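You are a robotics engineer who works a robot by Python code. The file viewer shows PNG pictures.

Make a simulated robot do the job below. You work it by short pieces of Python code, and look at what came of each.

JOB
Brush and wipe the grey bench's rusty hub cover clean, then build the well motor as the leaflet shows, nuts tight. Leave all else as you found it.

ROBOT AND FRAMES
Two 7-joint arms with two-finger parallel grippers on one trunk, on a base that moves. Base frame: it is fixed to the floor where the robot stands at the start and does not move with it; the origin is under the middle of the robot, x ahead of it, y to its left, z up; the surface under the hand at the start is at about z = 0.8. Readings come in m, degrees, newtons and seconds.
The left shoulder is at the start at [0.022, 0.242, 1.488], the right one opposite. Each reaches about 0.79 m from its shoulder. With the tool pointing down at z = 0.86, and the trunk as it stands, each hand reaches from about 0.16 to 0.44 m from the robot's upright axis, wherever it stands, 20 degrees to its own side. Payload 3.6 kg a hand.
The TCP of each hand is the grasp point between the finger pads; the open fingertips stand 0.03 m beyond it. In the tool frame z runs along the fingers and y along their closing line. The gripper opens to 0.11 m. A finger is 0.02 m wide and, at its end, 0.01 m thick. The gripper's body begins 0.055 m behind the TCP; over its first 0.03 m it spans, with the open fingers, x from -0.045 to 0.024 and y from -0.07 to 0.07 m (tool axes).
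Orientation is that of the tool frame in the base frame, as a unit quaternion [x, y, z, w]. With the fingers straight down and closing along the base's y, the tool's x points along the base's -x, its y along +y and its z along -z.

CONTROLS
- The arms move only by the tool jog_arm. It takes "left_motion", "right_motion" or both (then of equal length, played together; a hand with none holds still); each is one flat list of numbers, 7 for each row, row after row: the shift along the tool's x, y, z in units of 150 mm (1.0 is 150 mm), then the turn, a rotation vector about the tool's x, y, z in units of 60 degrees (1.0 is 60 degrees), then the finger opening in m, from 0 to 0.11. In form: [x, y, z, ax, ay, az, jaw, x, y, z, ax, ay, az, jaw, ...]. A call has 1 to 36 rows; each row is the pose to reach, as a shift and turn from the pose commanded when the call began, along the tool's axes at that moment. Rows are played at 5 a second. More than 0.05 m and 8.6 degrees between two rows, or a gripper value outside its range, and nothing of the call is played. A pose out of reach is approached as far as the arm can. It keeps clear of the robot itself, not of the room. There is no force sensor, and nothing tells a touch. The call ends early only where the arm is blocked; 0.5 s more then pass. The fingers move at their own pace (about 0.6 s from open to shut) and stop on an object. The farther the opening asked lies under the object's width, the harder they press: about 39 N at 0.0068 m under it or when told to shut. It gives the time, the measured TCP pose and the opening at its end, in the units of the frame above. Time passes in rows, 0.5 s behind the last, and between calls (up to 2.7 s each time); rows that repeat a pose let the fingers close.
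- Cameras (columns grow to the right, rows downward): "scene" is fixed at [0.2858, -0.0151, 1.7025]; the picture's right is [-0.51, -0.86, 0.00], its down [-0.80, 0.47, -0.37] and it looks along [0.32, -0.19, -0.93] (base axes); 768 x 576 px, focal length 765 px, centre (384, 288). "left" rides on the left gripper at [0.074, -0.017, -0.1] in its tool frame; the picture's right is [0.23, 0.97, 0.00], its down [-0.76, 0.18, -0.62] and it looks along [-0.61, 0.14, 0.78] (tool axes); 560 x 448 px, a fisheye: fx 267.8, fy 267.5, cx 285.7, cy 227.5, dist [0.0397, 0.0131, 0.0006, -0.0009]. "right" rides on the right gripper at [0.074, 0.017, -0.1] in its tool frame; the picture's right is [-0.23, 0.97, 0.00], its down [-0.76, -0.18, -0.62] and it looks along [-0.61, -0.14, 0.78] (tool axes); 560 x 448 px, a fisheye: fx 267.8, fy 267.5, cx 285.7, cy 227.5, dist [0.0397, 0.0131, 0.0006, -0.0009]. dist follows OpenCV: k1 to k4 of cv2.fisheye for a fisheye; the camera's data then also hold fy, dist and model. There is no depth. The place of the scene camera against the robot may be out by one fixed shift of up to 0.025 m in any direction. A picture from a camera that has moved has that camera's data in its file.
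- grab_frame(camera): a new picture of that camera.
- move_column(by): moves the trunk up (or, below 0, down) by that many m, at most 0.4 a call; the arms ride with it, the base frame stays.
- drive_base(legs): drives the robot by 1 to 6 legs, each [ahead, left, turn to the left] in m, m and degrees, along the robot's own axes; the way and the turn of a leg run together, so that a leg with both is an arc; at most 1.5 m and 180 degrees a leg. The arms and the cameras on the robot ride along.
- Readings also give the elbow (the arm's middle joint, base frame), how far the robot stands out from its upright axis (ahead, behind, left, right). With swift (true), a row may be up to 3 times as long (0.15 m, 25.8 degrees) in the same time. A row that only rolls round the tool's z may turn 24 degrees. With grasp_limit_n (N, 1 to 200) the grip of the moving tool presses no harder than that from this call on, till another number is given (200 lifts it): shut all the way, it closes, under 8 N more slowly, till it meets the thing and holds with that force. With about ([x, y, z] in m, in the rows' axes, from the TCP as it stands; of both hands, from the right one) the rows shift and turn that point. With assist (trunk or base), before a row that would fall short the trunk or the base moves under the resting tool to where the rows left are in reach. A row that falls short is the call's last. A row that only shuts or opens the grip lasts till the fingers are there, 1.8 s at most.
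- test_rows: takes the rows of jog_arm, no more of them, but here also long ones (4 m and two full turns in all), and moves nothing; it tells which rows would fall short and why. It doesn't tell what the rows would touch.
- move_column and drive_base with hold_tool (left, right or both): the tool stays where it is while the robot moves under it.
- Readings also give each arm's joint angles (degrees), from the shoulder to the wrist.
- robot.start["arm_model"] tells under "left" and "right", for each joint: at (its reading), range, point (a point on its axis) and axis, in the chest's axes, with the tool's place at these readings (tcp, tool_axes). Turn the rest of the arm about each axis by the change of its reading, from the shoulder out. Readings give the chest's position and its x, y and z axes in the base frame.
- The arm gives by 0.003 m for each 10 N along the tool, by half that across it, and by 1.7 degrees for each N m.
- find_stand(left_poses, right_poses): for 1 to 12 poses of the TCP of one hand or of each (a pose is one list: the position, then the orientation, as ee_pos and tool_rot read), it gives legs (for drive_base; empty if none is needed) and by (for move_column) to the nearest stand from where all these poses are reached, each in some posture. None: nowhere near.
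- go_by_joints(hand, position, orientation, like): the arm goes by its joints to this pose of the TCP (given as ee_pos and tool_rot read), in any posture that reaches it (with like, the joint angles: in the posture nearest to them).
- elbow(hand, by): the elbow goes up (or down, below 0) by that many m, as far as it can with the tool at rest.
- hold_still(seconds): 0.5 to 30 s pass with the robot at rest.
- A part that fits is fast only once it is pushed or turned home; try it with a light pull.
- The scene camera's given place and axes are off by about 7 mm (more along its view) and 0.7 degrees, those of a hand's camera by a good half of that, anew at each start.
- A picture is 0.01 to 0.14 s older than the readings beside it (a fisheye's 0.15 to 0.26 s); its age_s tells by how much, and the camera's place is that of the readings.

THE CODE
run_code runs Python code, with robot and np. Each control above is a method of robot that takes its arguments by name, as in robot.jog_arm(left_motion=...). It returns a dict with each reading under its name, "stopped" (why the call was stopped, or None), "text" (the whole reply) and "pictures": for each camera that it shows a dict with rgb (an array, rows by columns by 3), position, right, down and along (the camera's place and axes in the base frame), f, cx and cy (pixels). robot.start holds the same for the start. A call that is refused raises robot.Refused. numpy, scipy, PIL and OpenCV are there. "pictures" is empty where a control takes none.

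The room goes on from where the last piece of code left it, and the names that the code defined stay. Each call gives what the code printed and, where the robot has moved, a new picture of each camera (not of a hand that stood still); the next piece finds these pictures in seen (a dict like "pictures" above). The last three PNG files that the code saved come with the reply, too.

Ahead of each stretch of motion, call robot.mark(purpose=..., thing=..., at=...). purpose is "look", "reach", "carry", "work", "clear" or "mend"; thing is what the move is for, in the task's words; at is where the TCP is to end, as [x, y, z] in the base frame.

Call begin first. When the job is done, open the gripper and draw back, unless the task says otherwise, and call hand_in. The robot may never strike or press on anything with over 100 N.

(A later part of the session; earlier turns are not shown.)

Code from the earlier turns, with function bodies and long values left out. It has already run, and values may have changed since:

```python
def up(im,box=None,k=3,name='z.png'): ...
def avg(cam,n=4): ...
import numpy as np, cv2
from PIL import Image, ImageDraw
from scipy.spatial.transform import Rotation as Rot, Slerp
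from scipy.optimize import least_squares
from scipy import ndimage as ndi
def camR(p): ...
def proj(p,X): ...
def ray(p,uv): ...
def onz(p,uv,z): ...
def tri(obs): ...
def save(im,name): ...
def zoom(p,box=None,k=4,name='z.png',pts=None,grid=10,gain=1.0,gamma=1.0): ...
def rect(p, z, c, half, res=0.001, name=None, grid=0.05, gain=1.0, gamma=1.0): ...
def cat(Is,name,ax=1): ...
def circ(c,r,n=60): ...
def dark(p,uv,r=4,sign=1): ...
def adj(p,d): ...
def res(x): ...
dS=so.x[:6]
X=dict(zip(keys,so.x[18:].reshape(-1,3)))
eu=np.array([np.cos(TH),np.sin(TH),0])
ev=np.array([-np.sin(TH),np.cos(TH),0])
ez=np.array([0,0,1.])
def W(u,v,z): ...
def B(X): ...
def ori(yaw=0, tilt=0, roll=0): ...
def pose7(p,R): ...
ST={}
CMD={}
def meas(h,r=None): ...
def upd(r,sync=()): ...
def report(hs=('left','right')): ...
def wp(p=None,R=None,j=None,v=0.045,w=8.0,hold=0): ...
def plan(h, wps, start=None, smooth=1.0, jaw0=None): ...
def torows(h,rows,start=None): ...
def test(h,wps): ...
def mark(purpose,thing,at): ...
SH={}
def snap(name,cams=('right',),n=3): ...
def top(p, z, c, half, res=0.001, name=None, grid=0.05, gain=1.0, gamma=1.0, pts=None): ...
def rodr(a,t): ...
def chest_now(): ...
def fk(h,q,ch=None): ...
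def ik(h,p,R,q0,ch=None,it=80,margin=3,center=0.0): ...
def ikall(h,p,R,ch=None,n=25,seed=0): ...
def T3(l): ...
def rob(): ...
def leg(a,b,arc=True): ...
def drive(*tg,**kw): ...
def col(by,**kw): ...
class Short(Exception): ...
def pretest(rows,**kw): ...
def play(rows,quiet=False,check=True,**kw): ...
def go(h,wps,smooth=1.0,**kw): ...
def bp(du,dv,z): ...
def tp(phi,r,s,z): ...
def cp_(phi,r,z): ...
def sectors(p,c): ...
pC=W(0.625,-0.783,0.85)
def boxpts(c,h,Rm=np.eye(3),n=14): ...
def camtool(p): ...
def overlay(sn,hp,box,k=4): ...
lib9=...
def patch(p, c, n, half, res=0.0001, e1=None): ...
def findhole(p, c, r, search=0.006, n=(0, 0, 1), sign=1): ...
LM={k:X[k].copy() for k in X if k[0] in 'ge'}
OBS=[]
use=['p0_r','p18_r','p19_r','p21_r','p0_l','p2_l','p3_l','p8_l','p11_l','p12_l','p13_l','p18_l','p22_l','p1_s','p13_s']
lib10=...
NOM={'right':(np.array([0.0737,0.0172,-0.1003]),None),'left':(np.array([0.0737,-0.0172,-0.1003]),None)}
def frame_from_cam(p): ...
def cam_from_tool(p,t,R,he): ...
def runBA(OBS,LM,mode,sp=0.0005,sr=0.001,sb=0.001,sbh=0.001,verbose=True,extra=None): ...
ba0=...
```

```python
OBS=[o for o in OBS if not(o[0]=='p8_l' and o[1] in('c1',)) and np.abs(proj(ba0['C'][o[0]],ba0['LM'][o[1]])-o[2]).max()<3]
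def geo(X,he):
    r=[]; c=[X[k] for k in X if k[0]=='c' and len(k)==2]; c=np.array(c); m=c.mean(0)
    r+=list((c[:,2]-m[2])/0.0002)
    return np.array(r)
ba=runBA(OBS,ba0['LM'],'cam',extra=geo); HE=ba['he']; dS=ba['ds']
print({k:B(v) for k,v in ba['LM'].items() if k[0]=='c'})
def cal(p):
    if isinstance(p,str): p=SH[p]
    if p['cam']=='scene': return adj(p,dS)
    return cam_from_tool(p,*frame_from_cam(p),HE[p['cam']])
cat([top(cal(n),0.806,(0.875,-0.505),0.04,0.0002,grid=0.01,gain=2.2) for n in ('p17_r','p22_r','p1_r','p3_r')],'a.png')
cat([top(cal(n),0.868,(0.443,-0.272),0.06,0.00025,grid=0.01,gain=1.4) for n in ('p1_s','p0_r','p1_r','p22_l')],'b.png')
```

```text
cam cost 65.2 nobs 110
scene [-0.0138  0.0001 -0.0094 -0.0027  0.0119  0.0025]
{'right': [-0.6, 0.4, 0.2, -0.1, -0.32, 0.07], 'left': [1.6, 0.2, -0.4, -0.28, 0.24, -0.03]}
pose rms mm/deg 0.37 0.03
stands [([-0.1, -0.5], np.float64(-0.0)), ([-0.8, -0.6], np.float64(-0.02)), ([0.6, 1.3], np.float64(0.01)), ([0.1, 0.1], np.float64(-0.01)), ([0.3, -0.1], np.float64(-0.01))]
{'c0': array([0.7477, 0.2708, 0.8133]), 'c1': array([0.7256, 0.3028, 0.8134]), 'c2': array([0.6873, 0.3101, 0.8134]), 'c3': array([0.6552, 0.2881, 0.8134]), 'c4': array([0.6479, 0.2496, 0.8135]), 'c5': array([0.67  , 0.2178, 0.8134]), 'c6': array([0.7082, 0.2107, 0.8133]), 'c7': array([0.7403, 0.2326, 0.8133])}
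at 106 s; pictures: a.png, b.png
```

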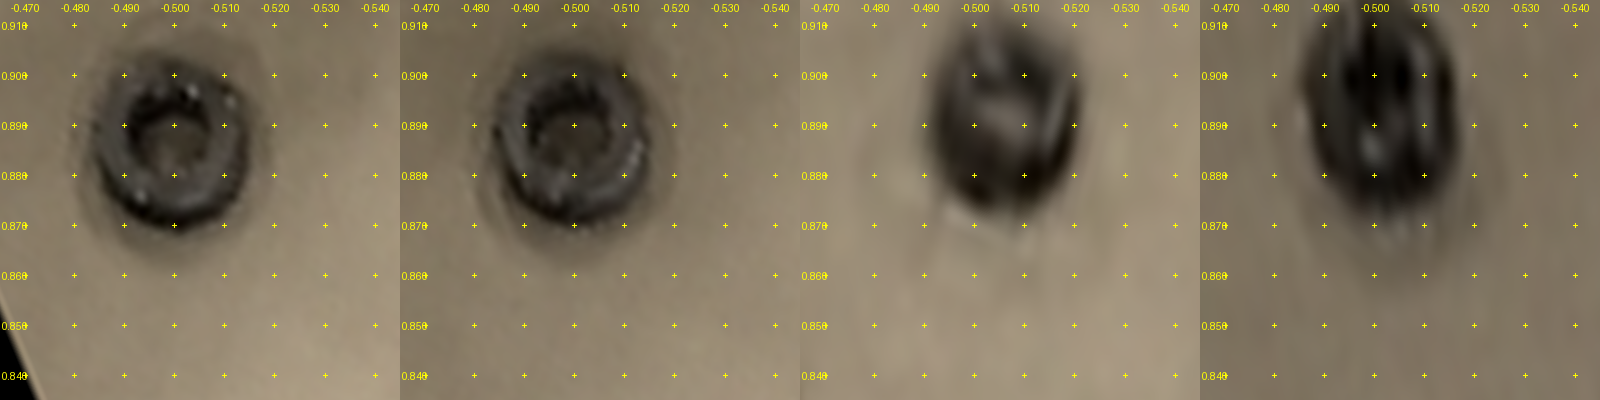

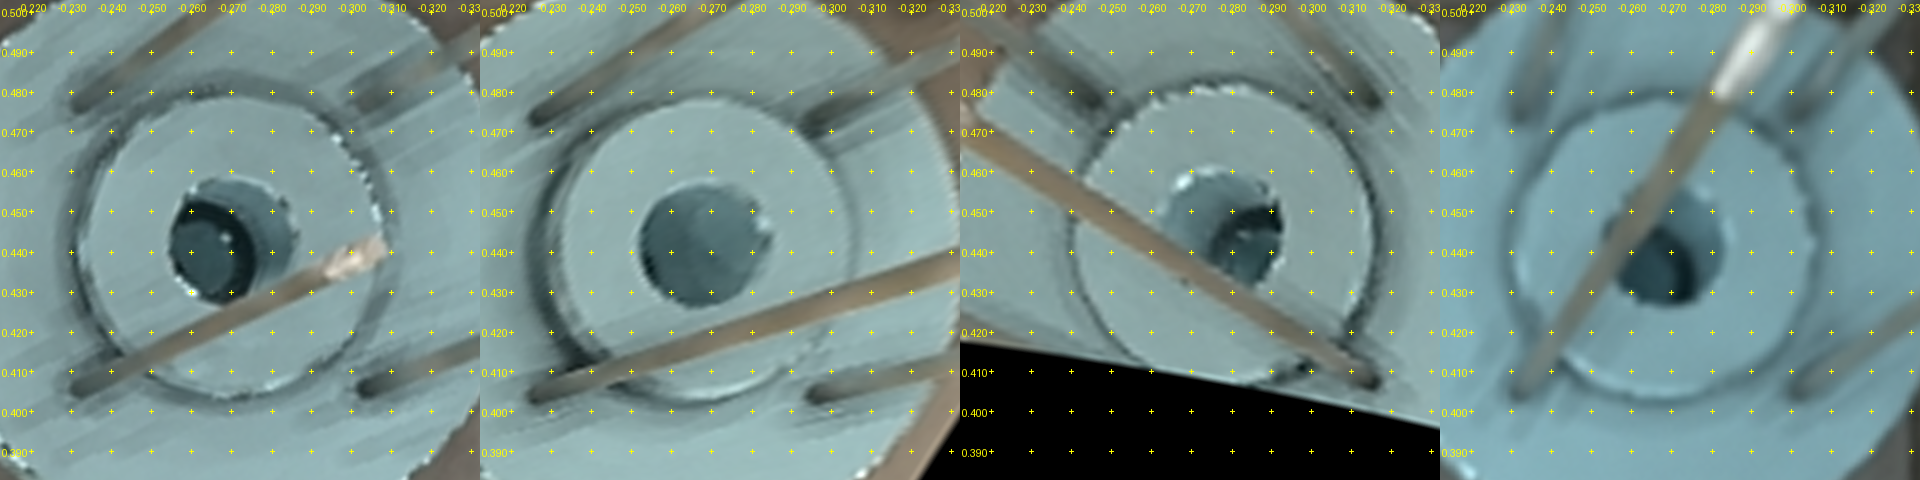

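```python
def toolcam(p,h=None):
    if isinstance(p,str): p=SH[p]
    return cam_from_tool(p,np.zeros(3),Rot.identity(),HE[p['cam']])
def onplane(p,uv,c,n):
    d=ray(p,np.asarray(uv,float)); t=((np.asarray(c)-p['position'])@n)/(d@np.asarray(n,float)); return p['position']+d*t[...,None]
def tview(p,x=0.01,name=None,yr=0.07,zr=(-0.06,0.045),res=0.00015,gain=1.5):
    q=toolcam(p); ys=np.arange(-yr,yr,res); zs=np.arange(zr[1],zr[0],-res); Y,Z=np.meshgrid(ys,zs)
    uv=proj(q,np.stack([np.full_like(Y,x),Y,Z],-1)).astype(np.float32); o=cv2.remap(q['rgb'].astype(np.float32),uv[...,0],uv[...,1],cv2.INTER_CUBIC)
    I=Image.fromarray(np.clip(o*gain,0,255).astype(np.uint8)); d=ImageDraw.Draw(I)
    for z in np.arange(-0.06,0.045,0.01):
        b=(zr[1]-z)/res; d.text((2,b-5),'%.0f'%(z*1000),fill=(255,255,0))
        for y in np.arange(-0.07,0.07,0.005):
            a=(y+yr)/res; d.line([a-2,b,a+2,b],fill=(255,255,0)); d.line([a,b-2,a,b+2],fill=(255,255,0))
    for y in np.arange(-0.07,0.07,0.01): d.text(((y+yr)/res-6,2),'%.0f'%(y*1000),fill=(255,255,0))
    if name: I.save(name)
    return I
cat([tview('p16_r',yr=0.035),tview('p14_r')],'a.png')
zoom(SH['p1_r'],(90,130,500,310),4,'b.png',grid=20,gain=1.5);
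```

```text
at 106 s; pictures: a.png, b.png
```

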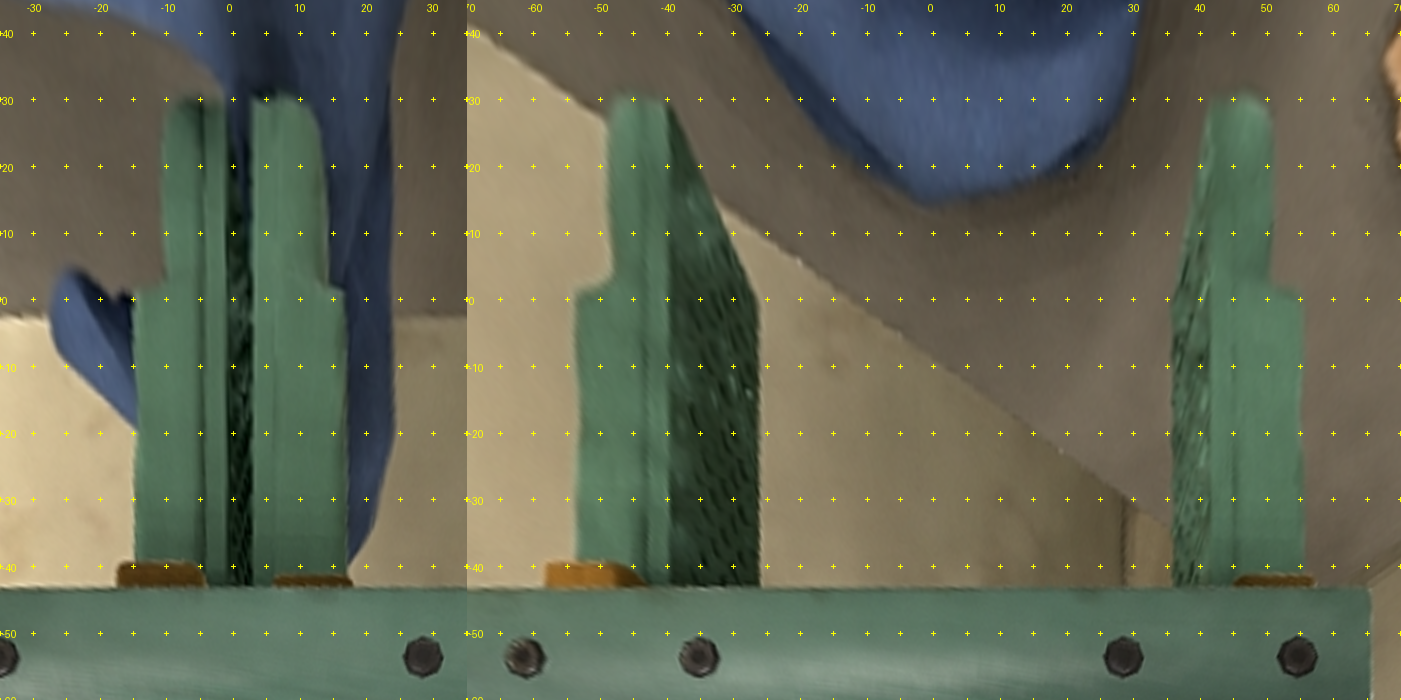

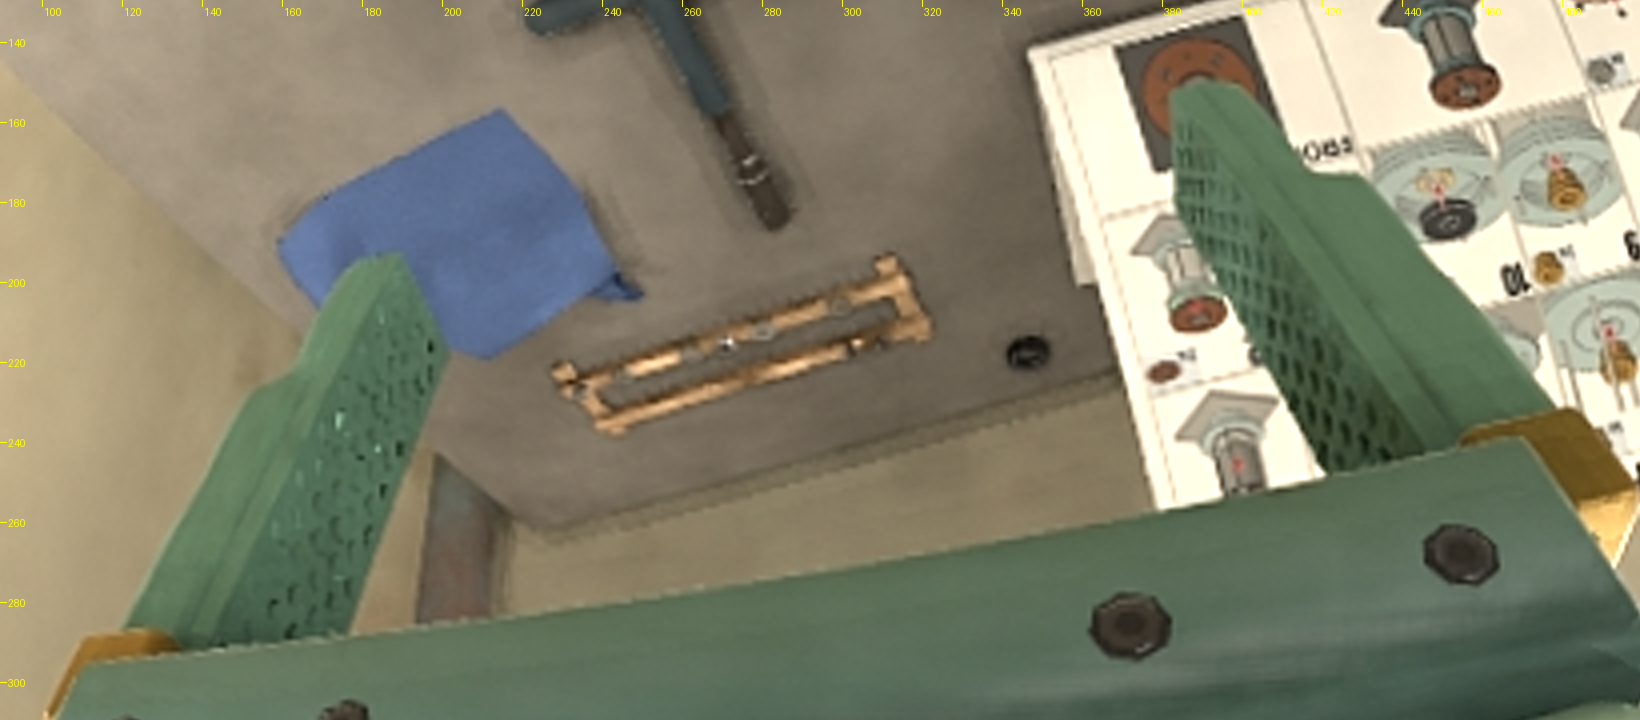

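```python
def flip(psi,t): return ori(psi-180,-t)
CORN=np.array([-0.01,0,0.03])
def corner_tcp(G,R,psi,ahead=0.001):
    # TCP that puts the fingers' lowest corner at G, 'ahead' beyond it along the approach
    d=np.cos(np.radians(psi))*eu+np.sin(np.radians(psi))*ev
    return np.asarray(G)+ahead*d-R.apply(CORN)
RS=flip(30,57); gS=corner_tcp(W(0.886,-0.499,0.8025),RS,30)
pre=gS-RS.apply([0,0,0.035])+[0,0,0.025]; print(B(gS),B(pre),B(RS.apply([0,0,1])),B(RS.apply([1,0,0])))
pth=[wp(j=0.05,hold=1),wp(pC+[0,0,0.07],v=0.035),wp(W(0.73,-0.66,0.95),ori(-120,-30),0.048),wp(pre,RS,0.046,hold=2)]
rows=plan('right',pth+[wp(gS)]); print(pretest({'right':rows}))
q=ST['right_joint angles']
for p,R,j in rows[::2]:
    q,e=ik('right',p,R,q,center=0); print(q.round(),round(e,4),B(fk('right',q)[2][3]).round(2))
```

```text
[ 0.8698 -0.5084  0.8272] [ 0.8444 -0.523   0.8713] [ 0.7263  0.4193 -0.5446] [0.4717 0.2723 0.8387]
(True, 'every row is in reach')
[  80.   70.  -87.  101. -127.   91.  -71.] 0.0 [ 0.41 -0.96  1.11]
[  86.   72.  -86.  104. -127.   99.  -74.] 0.0 [ 0.41 -0.97  1.13]
[  87.   69.  -81.  100. -121.   97.  -68.] 0.0 [ 0.42 -0.96  1.13]
[  84.   64.  -76.   95. -115.   88.  -55.] 0.0001 [ 0.44 -0.94  1.12]
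[  80.   59.  -70.   91. -113.   77.  -41.] 0.0001 [ 0.45 -0.92  1.1 ]
[  74.   51.  -67.   87. -121.   61.  -21.] 0.0 [ 0.47 -0.89  1.07]
[  69.   40.  -65.   78. -137.   47.    1.] 0.0 [ 0.48 -0.84  1.04]
[  65.   29.  -61.   67. -154.   38.   18.] 0.0 [ 0.48 -0.79  1.01]
[  65.   27.  -61.   63. -153.   36.   17.] 0.0 [ 0.49 -0.78  1.  ]
[  67.   19.  -63.   46. -143.   26.   10.] 0.0 [ 0.49 -0.73  1.  ]
at 106 s; pictures: scene
```

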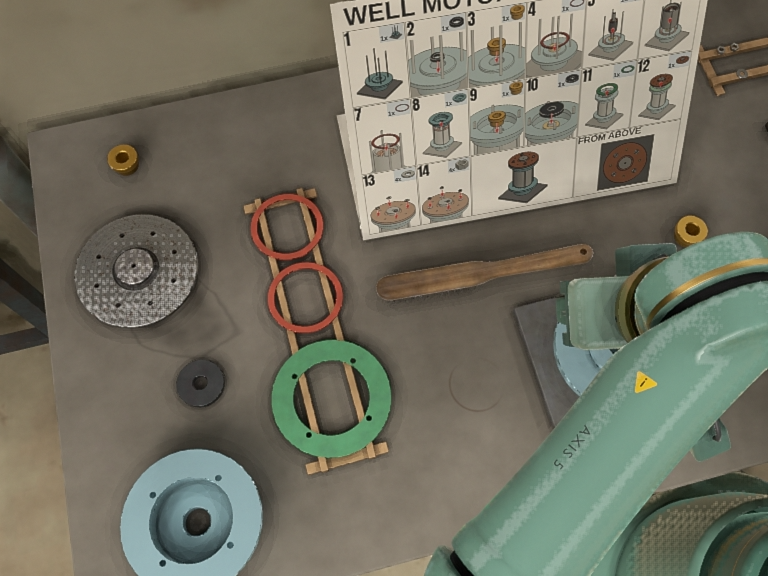

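```python
mark('clear','cloth',pC+[0,0,0.07])
r1=plan('right',pth)
k=next(i for i,(p,R,j) in enumerate(r1) if p[2]>0.905)+1
play({'right':r1[:k]},quiet=True) if False else None
mark('reach','seal',gS)
play({'right':r1})
snap('p24',('right','scene'))
cat([top(cal('p24_r'),0.8075,(0.886,-0.499),0.04,0.00012,grid=0.01,gain=2.0),zoom(SH['p24_r'],None,1.5,None,grid=50,gain=1.5)],'a.png');
```

```text
right B [ 0.8452 -0.5226  0.8716] err mm [0.8 0.5 0.3] deg [-0.31 -0.08  0.08] jaw 0.0456 J [64.3, 29.0, -59.8, 67.8, -155.1, 39.2, 16.9] elb [ 0.483 -0.789  1.003]
t 109.6 stopped None base [-0.0535, -0.5055, -2.6] chest [0.0064, -0.5078, 1.1595] [-0.274, 0.489]
at 110 s; pictures: scene, right, a.png
```

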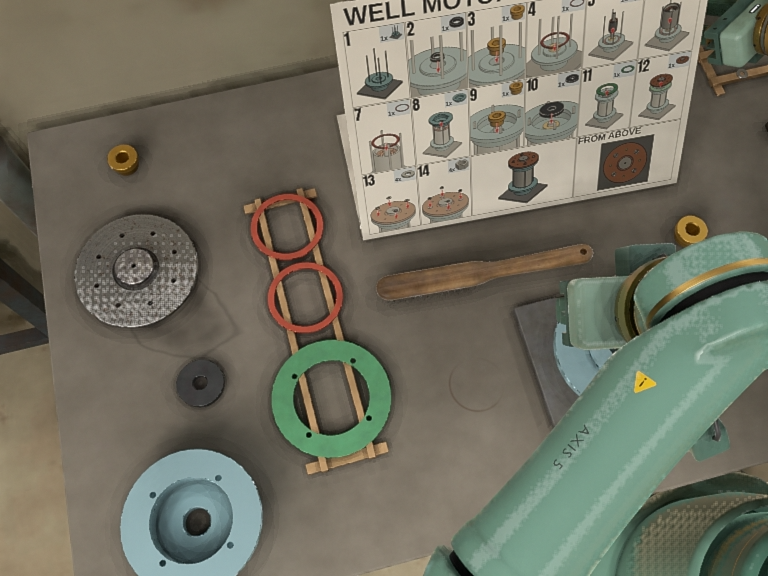

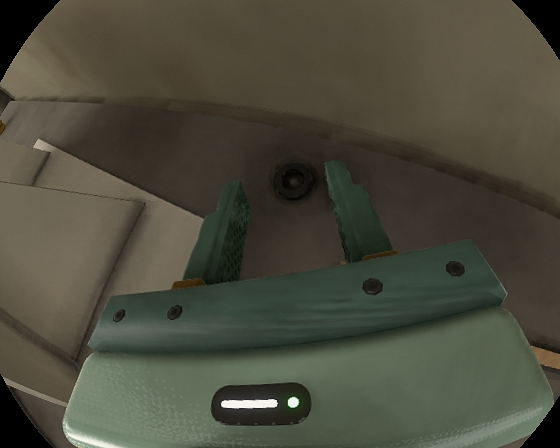

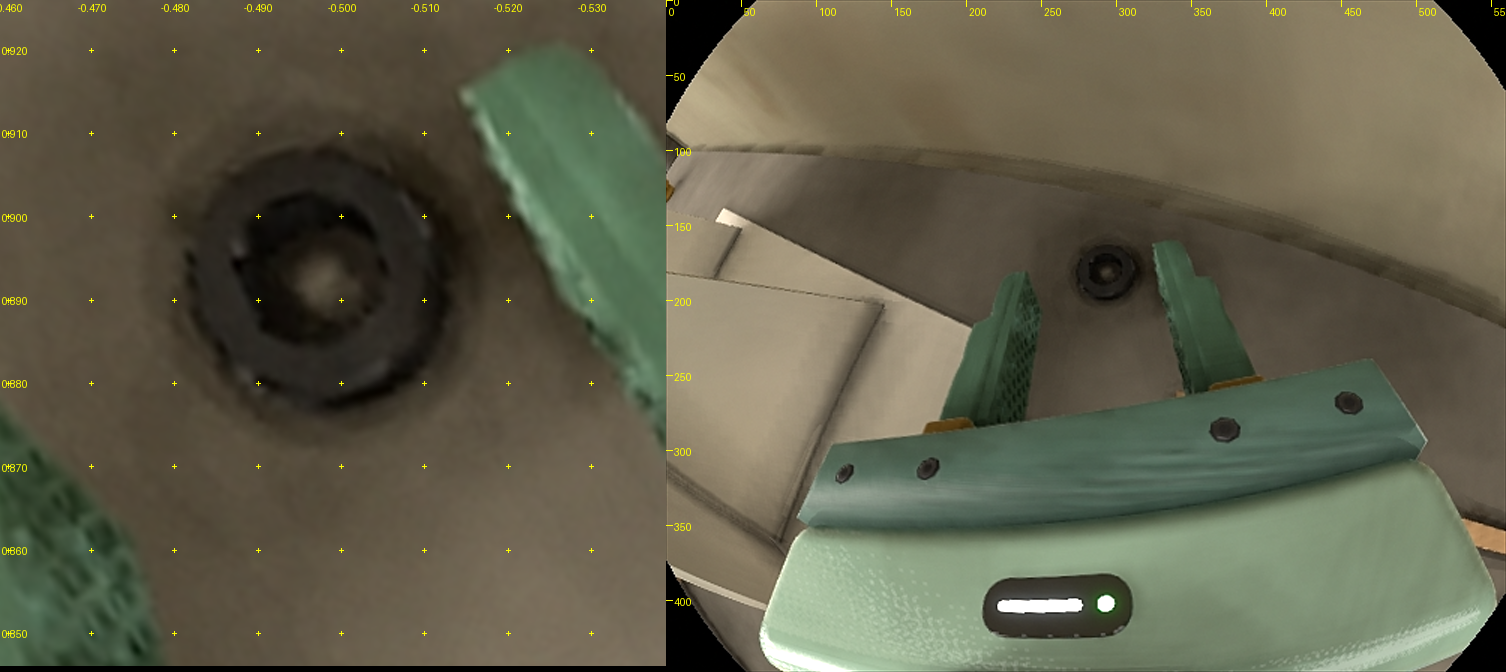

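```python
lib11=r'''
def edgepts(p,c,r,w,pol=0,arcs=None,n=120,chan=None,nrm=None,sig=None,frac=0.3):
    # edge points near a circle (centre c, radius r) in its plane; pol>0: brighter outside
    nrm=ez if nrm is None else np.asarray(nrm,float); e1=eu-nrm*(eu@nrm)
    if np.linalg.norm(e1)<0.3: e1=ev-nrm*(ev@nrm)
    e1=e1/np.linalg.norm(e1); e2=np.cross(nrm,e1)
    a=np.linspace(0,360,n,endpoint=False)
    if arcs: a=np.array([t for t in a if any((t-a0)%360<=(a1-a0) for a0,a1 in arcs)])
    a=np.radians(a); px=np.linalg.norm(np.asarray(c)-p['position'])/p['f']; st=px/6
    rr=np.arange(r-w-2*px,r+w+2*px,st); D=np.cos(a)[:,None]*e1+np.sin(a)[:,None]*e2
    P=np.asarray(c)+rr[None,:,None]*D[:,None,:]; uv=proj(p,P).astype(np.float32); H,Wd=p['rgb'].shape[:2]
    ok=(uv[...,0].min(1)>1)&(uv[...,1].min(1)>1)&(uv[...,0].max(1)<Wd-2)&(uv[...,1].max(1)<H-2)
    im=p['rgb'].astype(np.float32); im=im@np.asarray(chan if chan is not None else [1/3,1/3,1/3],np.float32)
    o=cv2.remap(im,uv[...,0],uv[...,1],cv2.INTER_CUBIC); g=ndi.gaussian_filter1d(o,sig or 3.0,axis=1,order=1)
    g=np.abs(g) if pol==0 else g*pol; g[:,np.abs(rr-r)>w]=-1e9; i=g.argmax(1); m=g[np.arange(len(a)),i]
    ok&=(np.abs(rr[i]-r)<w-st)
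    if ok.sum()==0: return np.zeros((0,2)),np.zeros((0,3)),(e1,e2)
    ok&=(m>frac*np.median(m[ok]))
    X=np.asarray(c)+rr[i][:,None]*D
    return proj(p,X[ok]),X[ok],(e1,e2)
def fitcirc(p,c,r,w,pol=0,arcs=None,fixr=False,it=2,nrm=None,**kw):
    c=np.array(c,float)
    for k in range(it):
        uv,X,(e1,e2)=edgepts(p,c,r,w if k==0 else max(w*0.6,0.0008),pol,arcs,nrm=nrm,**kw)
        if len(X)<8: return dict(c=c,r=r,n=0,rms=9,uv=uv,cuv=proj(p,c))
        q=np.stack([(X-c)@e1,(X-c)@e2],1); px=np.linalg.norm(c-p['position'])/p['f']
        f=lambda x: np.linalg.norm(q-x[:2],axis=1)-(r if fixr else x[2])
        s=least_squares(f,[0,0,r],loss='cauchy',f_scale=0.3*px,x_scale=0.001); c=c+s.x[0]*e1+s.x[1]*e2; r=r if fixr else s.x[2]
    inl=np.abs(s.fun)<0.8*px
    return dict(c=c,r=r,n=int(inl.sum()),tot=len(X),rms=float(s.fun[inl].std()),uv=uv[inl],cuv=proj(p,c))
def showfit(p,fs,pad=8,k=None,gain=1.4,size=420,extra=None):
    uv=np.concatenate([f['uv'] for f in fs]+[f['cuv'][None] for f in fs]); lo=uv.min(0)-pad; hi=uv.max(0)+pad; k=k or size/max(hi-lo)
    return zoom(p,(*lo,*hi),k,None,pts=[np.r_[f['uv'],f['cuv'][None]] for f in fs]+(extra or []),grid=0,gain=gain)
def fs_(f): return 'c %s r %.2f n %d/%d rms %.2f'%(np.round(B(f['c'])*1000,2),f['r']*1000,f['n'],f.get('tot',0),f['rms']*1000)
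'''
open('lib.py','a').write(lib11); exec(lib11)
cat([top(cal(n),0.812,(0.80,-0.67),(0.045,0.13),0.0002,grid=0.01,gain=1.6) for n in ('p14_r','p17_r','p13_r')],'a.png',0);
```

```text
at 110 s; pictures: a.png
```

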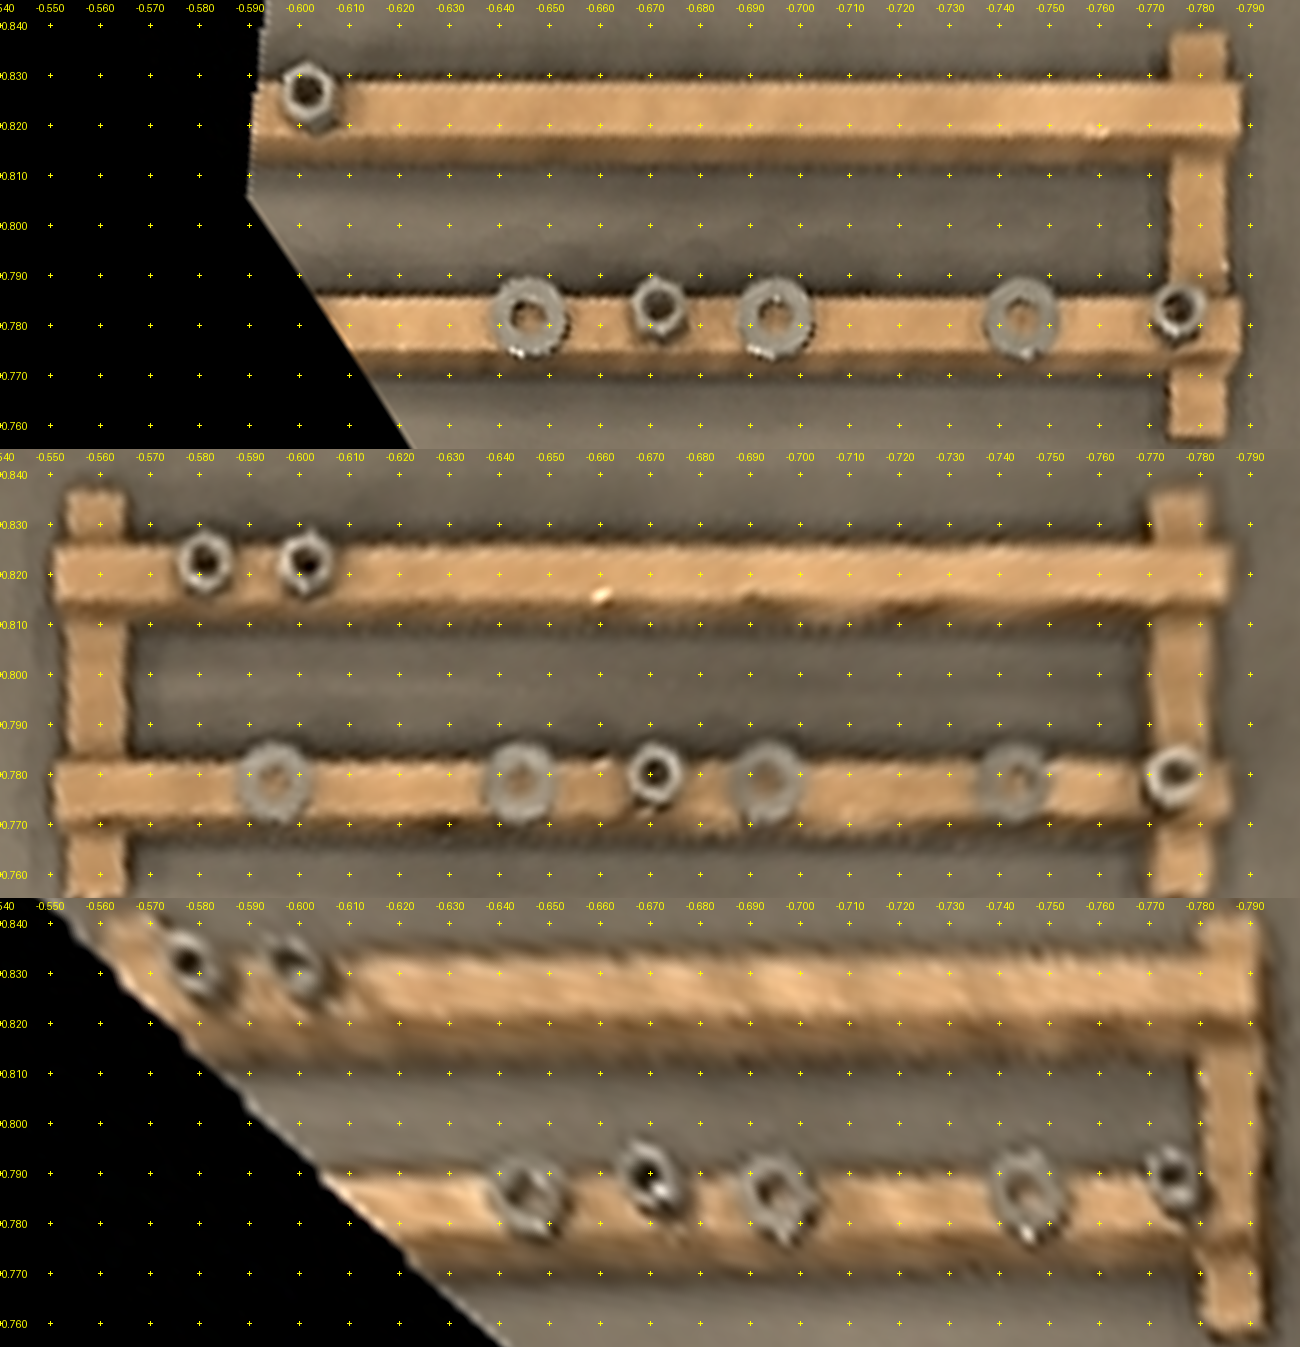

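```python
lib12=r'''
def findring(p,c,ri,ro,search=0.006,chan=(-0.5,0,1),sign=1,pad=0.0015):
    res=0.00025; k=int((ro+pad)/res); o,X,Y,e1,e2,uv=patch(p,c,ez,search+ro+pad,res); g=(o@np.asarray(chan,np.float32))*sign
    if uv[...,0].min()<1 or uv[...,1].min()<1 or uv[...,0].max()>p['rgb'].shape[1]-2 or uv[...,1].max()>p['rgb'].shape[0]-2: return None,0
    yy,xx=np.mgrid[-k:k+1,-k:k+1]; rr=np.hypot(xx,yy)*res; s=0.35*np.linalg.norm(np.asarray(c)-p['position'])/p['f']
    T=(1/(1+np.exp(-(rr-ri)/s))/(1+np.exp((rr-ro)/s))).astype(np.float32); M=(rr<=k*res).astype(np.float32)
    cc=cv2.matchTemplate(g.astype(np.float32),T,cv2.TM_CCOEFF_NORMED,mask=M); cc[~np.isfinite(cc)]=0
    i,j=np.unravel_index(cc.argmax(),cc.shape)
    if i in(0,cc.shape[0]-1) or j in (0,cc.shape[1]-1): return None,0
    di=0.5*(cc[i-1,j]-cc[i+1,j])/(cc[i-1,j]-2*cc[i,j]+cc[i+1,j]); dj=0.5*(cc[i,j-1]-cc[i,j+1])/(cc[i,j-1]-2*cc[i,j]+cc[i,j+1])
    return proj(p,np.asarray(c)+(X[0,0]-(i+di+k)*res)*e1+(Y[0,0]-(j+dj+k)*res)*e2),float(cc[i,j])
'''
open('lib.py','a').write(lib12); exec(lib12)
LM=dict(ba['LM'])
for i,v in enumerate((-0.596,-0.645,-0.695,-0.744)): LM['w%d'%i]=W(0.780,v,0.814)
OBS=[o for o in OBS if o[1][0]!='w' and o[1]!='seal']
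for nm in ('p13_r','p14_r','p16_r','p17_r','p22_r','p23_r','p3_r','p1_s'):
    q=cal(nm); got=[]
    for i in range(4):
        k='w%d'%i; uv,c=findring(q,LM[k],0.0032,0.008,0.007)
        if uv is not None and c>0.72: OBS.append((nm,k,uv)); got.append((k,round(c,2),B(onz(q,uv,0.814))[:2].round(4).tolist()))
    print(nm,got)
Is=[]; LM['seal']=W(0.891,-0.498,0.807)
for nm,c in (('p24_r',(0.8937,-0.4965)),('p17_r',(0.887,-0.499)),('p22_r',(0.888,-0.499))):
    q=cal(nm); f=fitcirc(q,W(*c,0.8075),0.015,0.002,1,arcs=[(-80,90)] ,fixr=True); f2=fitcirc(q,W(*c,0.8075),0.009,0.002,1,arcs=[(-80,90)],fixr=True); print(nm,fs_(f),fs_(f2)); Is.append(showfit(q,[f,f2],gain=2.5))
    OBS.append((nm,'seal',f['cuv']))
cat(Is,'a.png')
# finger features: gap centre line (y=0 on x=0.01) and pad tip corners
q=toolcam('p16_r'); FG=[proj(q,np.array([0.01,0.0009,z])) for z in (0.02,-0.03)]
def geo(X,he):
    c=np.array([X[k] for k in X if k[0]=='c' and len(k)==2]); r=list((c[:,2]-c[:,2].mean())/0.0002)
    w=np.array([X[k] for k in X if k[0]=='w']); r+=list((w[:,2]-w[:,2].mean())/0.0002)
    q=cam_from_tool(SH['p16_r'],np.zeros(3),Rot.identity(),he['right'])
    r+=[onplane(q,u,[0.01,0,0],[1,0,0])[1]/0.0002 for u in FG]
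    r+=list((proj(q,np.array([-0.01,-0.055,0.03]))-(202,217.5))/1.0)+list((proj(q,np.array([0.01,-0.055,0.03]))-(189.5,192.5))/1.0)
    return np.array(r)
ba=runBA(OBS,LM,'cam',extra=geo)
print({k:B(v).round(4) for k,v in ba['LM'].items() if k[0] in 'ws' or k in('c0','g_nl','e_nl')})
for n,d in ba['dp'].items(): print(n,(d[:3]*1000).round(1),np.degrees(d[3:]).round(2),np.round(max(np.abs(proj(ba['C'][n],ba['LM'][k])-u).max() for m,k,u in OBS if m==n),2))
```

```text
p13_r [('w2', 0.77, [0.7845, -0.6959])]
p14_r [('w1', 0.87, [0.7806, -0.646]), ('w2', 0.88, [0.7804, -0.6949]), ('w3', 0.87, [0.7805, -0.7443])]
p16_r [('w3', 0.87, [0.7787, -0.7439])]
p17_r [('w0', 0.9, [0.7776, -0.5948]), ('w1', 0.89, [0.7775, -0.6439]), ('w2', 0.88, [0.7777, -0.693]), ('w3', 0.78, [0.7777, -0.7423])]
p22_r [('w0', 0.87, [0.7783, -0.5952]), ('w1', 0.77, [0.7781, -0.6442]), ('w2', 0.84, [0.7784, -0.6939]), ('w3', 0.78, [0.7785, -0.7433])]
p23_r [('w3', 0.86, [0.7779, -0.744])]
p3_r [('w1', 0.74, [0.7842, -0.6477])]
p1_s [('w0', 0.77, [0.7833, -0.5958])]
p24_r c [ 893.38 -496.24  807.5 ] r 15.00 n 39/41 rms 0.20 c [ 894.01 -495.94  807.5 ] r 9.00 n 48/52 rms 0.17
p17_r c [ 887.47 -498.59  807.5 ] r 15.00 n 29/29 rms 0.31 c [ 887.31 -498.81  807.5 ] r 9.00 n 47/47 rms 0.41
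p22_r c [ 888.94 -498.43  807.5 ] r 15.00 n 39/39 rms 0.42 c [ 888.67 -499.02  807.5 ] r 9.00 n 50/50 rms 0.33
cam cost 87.5 nobs 129
scene [-0.0142 -0.0041 -0.0063  0.003   0.0125  0.0032]
{'right': [0.6, -0.6, -2.2, -0.34, -0.32, -0.03], 'left': [1.9, -0.1, -2.6, -0.37, 0.25, -0.06]}
pose rms mm/deg 0.39 0.033
stands [([-0.0, -0.0], np.float64(-0.0)), ([-1.2, -0.1], np.float64(-0.01)), ([0.6, 0.3], np.float64(-0.01)), ([-0.3, 0.2], np.float64(-0.04)), ([0.9, -0.4], np.float64(0.02))]
{'c0': array([0.7469, 0.2718, 0.8158]), 'e_nl': array([0.3435, 0.274 , 0.8407]), 'g_nl': array([0.4428, 0.0976, 0.8101]), 'seal': array([ 0.8954, -0.4951,  0.8048]), 'w0': array([ 0.7814, -0.5935,  0.8146]), 'w1': array([ 0.7814, -0.6432,  0.8146]), 'w2': array([ 0.7814, -0.6927,  0.8146]), 'w3': array([ 0.7814, -0.7425,  0.8145])}
p0_l [-0.3  0.3 -0.2] [ 0.02  0.01 -0.02] 0.22
p0_r [ 0.3 -0.3 -0.6] [-0.03 -0.01 -0.01] 0.19
p11_l [ 1.   0.4 -0.5] [ 0.03 -0.04  0.03] 0.32
p12_l [ 0.  -0.6  0.5] [-0.01 -0.05 -0.13] 0.3
p13_l [0.1 0.7 0.2] [ 0.06 -0.01  0.  ] 0.19
p13_r [-0.2  0.2 -0.2] [0.   0.03 0.03] 0.16
p14_r [-0.3  0.2 -0.2] [0.   0.02 0.01] 0.1
p16_r [ 0.2 -0.3  0.2] [-0.01 -0.01 -0.01] 0.08
p17_r [ 0.5 -0.9  0.6] [-0.05 -0.07 -0.03] 0.13
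p18_l [ 0.1  0.1 -0. ] [ 0.01 -0.01  0.01] 0.06
p18_r [ 0.   0.2 -0.1] [ 0.01  0.   -0.01] 0.24
p19_r [ 0.2  0.3 -0. ] [-0.01  0.02 -0.01] 0.18
p21_r [-0.4 -0.7  0.3] [-0.04  0.04 -0.02] 0.32
p22_l [-0.1 -0.2 -0. ] [-0.02  0.    0.  ] 0.15
p22_r [ 0.1 -0.1 -0. ] [-0.01 -0.   -0.01] 0.22
p23_r [0.3 0.3 0.1] [ 0.   -0.    0.01] 0.05
p24_r [-0.1 -0.1 -0. ] [-0.  0. -0.] 0.02
p2_l [ 0.2 -0.2  0.3] [-0.   -0.04 -0.02] 0.41
p3_l [-1.5  0.5 -0.1] [0.04 0.09 0.05] 0.71
p3_r [ 0.   0.4 -0.2] [0.03 0.02 0.05] 0.25
p8_l [-0.4 -0.6  0.1] [-0.02  0.05  0.07] 0.38
at 110 s; pictures: a.png
```

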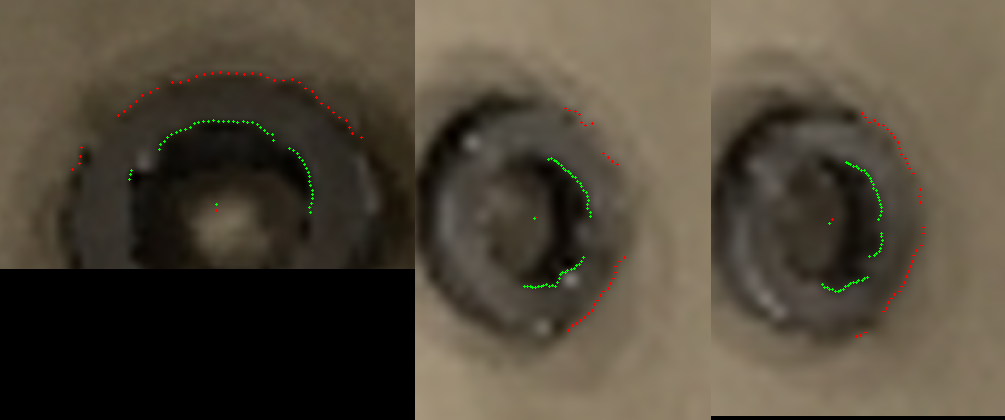

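```python
HE=ba['he']; dS=ba['ds']; LM=dict(ba['LM'])
gS=corner_tcp(W(0.895,-0.4953,0.8025),RS,30)
go('right',[wp(gS+[0,0,0.009],RS,0.042,v=0.02,hold=2)])
snap('p25',('right',))
q=cal('p25_r'); f=fitcirc(q,W(0.895,-0.495,0.8052),0.015,0.002,1,arcs=[(-40,100)],fixr=True); f2=fitcirc(q,W(0.895,-0.495,0.8052),0.009,0.002,1,arcs=[(-60,120)]); print(fs_(f),fs_(f2))
cat([showfit(q,[f,f2],gain=2.5,pad=35,size=700),top(q,0.8052,(0.895,-0.495),0.035,0.0001,grid=0.01,gain=2.2)],'a.png');
```

```text
right B [ 0.8777 -0.5053  0.8361] err mm [-1.1 -0.6 -0.1] deg [-0.24  0.01  0.12] jaw 0.0426 J [68.0, 18.2, -61.5, 44.4, -140.7, 27.0, 5.6] elb [ 0.495 -0.726  1.008]
t 110.8 stopped None base [-0.0535, -0.5055, -2.6] chest [0.0064, -0.5078, 1.1595] [-0.274, 0.489]
c [ 896.61 -495.86  805.2 ] r 15.00 n 30/37 rms 0.25 c [ 896.35 -496.27  805.2 ] r 8.98 n 45/52 rms 0.22
at 111 s; pictures: scene, right, a.png
```

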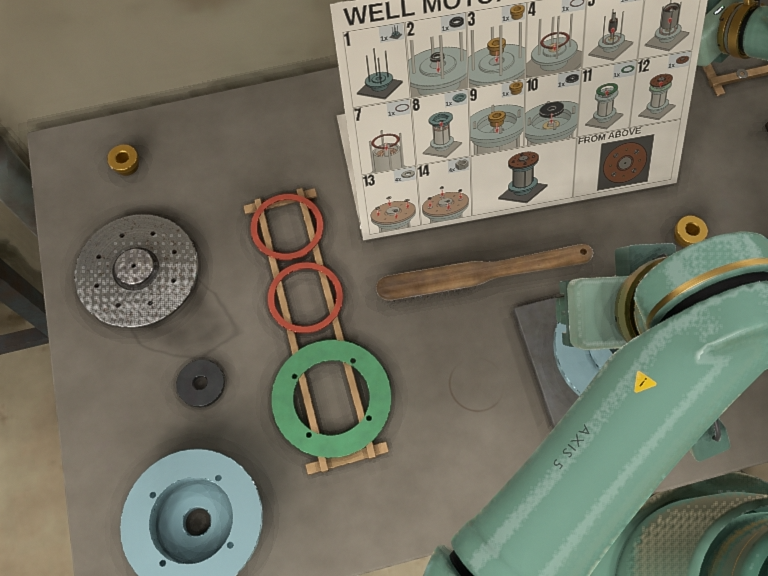

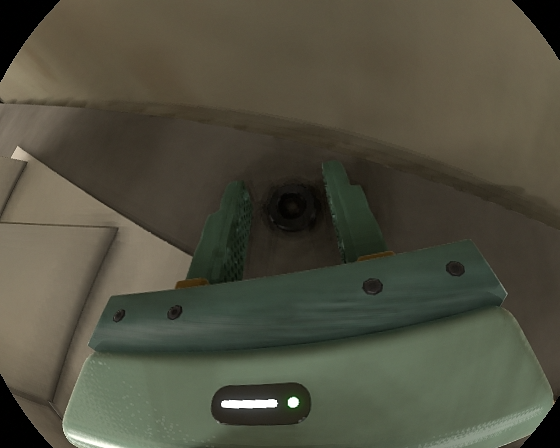

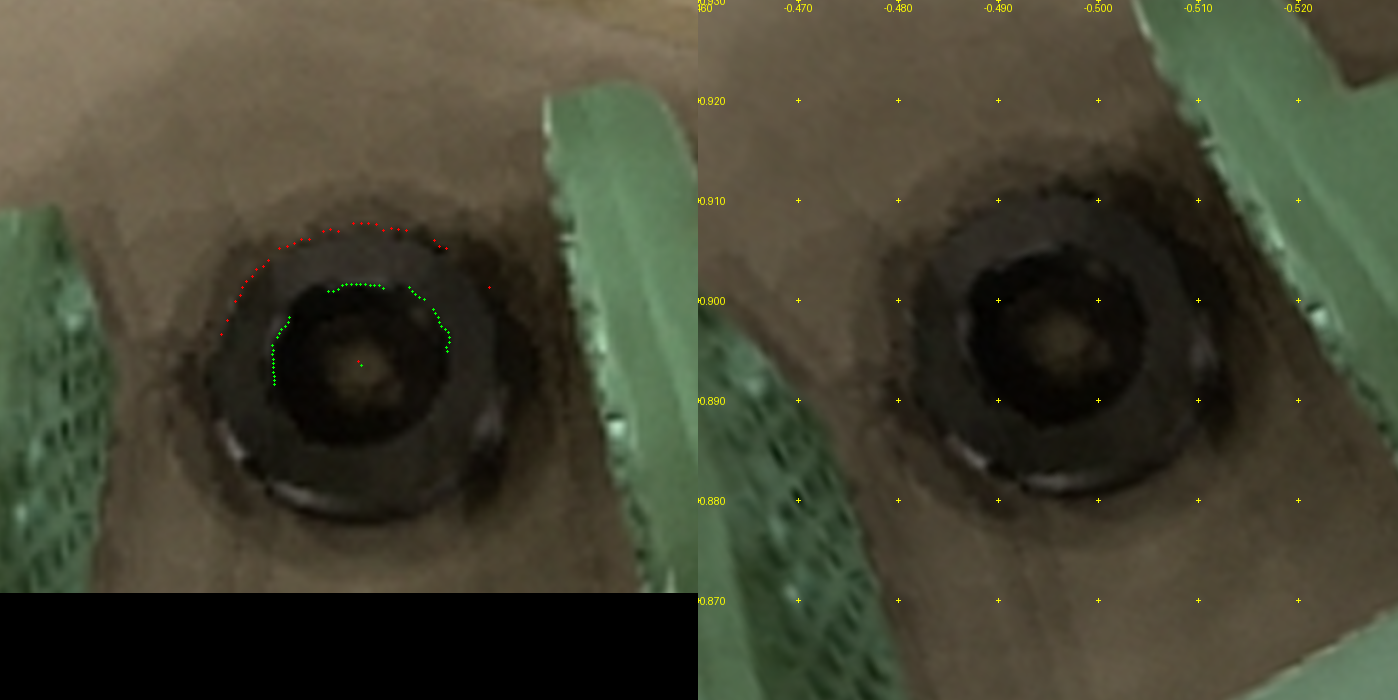

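```python
def rel(h,q,p,R=None):
    # command that brings the tool, as seen in picture q, to p (and R)
    t,Rq=q['tool']; cp,cR=q['cmd']
    return cp+(np.asarray(p)-t)
def snap(name,cams=('right',),n=2):
    for c in cams:
        p=avg(c,n)
        if c!='scene': p['tcp']=meas(c); p['jaw']=ST[c+'_gripper_width']; p['cmd']=CMD[c]
        p['cam']=c; p['base']=np.array(ST['robot x, y, heading']); SH[name+'_'+c[0]]=p
SH['p25_r']['cmd']=CMD['right']; q=cal('p25_r'); print('implied-cmd',B(q['tool'][0]-CMD['right'][0])*1000,np.degrees(B((q['tool'][1]*RS.inv()).as_rotvec())))
gS=corner_tcp(W(0.8962,-0.4962,0.802),RS,30); gS_c=rel('right',q,gS); print(B(gS_c))
mark('reach','seal',gS)
go('right',[wp(gS_c,v=0.01,hold=1),wp(j=0.0,hold=1)],grasp_limit_n=15)
snap('p26',('right',))
mark('carry','seal',W(0.43,-0.27,0.89))
go('right',[wp(gS_c+[0,0,0.03],v=0.02),wp(gS_c+W(-0.05,-0.035,0.09),v=0.03,hold=2)])
snap('p27',('right',))
cat([zoom(SH[n],(230,150,360,260),6,None,grid=10,gain=2.2) for n in ('p26_r','p27_r')],'a.png');
```

```text
implied-cmd [ 0.8935 -0.4807  0.1281] [-0.1983 -0.0357  0.2013]
[ 0.8791 -0.5051  0.8266]
right B [ 0.878  -0.505   0.8274] err mm [-1.1  0.   0.8] deg [ 0.05 -0.04  0.14] jaw 0.029 J [67.6, 17.0, -61.4, 41.7, -138.0, 24.8, 3.6] elb [ 0.494 -0.722  1.006]
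t 112.7 stopped None base [-0.0535, -0.5055, -2.6] chest [0.0064, -0.5078, 1.1595] [-0.274, 0.489]
right B [ 0.8278 -0.5378  0.9175] err mm [-1.3  2.3  0.9] deg [ 0.05 -0.04  0.14] jaw 0.029 J [65.6, 35.9, -59.3, 80.0, -155.7, 47.2, 18.1] elb [ 0.484 -0.822  1.021]
t 114.3 stopped None base [-0.0535, -0.5055, -2.6] chest [0.0063, -0.5079, 1.1595] [-0.274, 0.489]
at 114 s; pictures: scene, right, a.png
```

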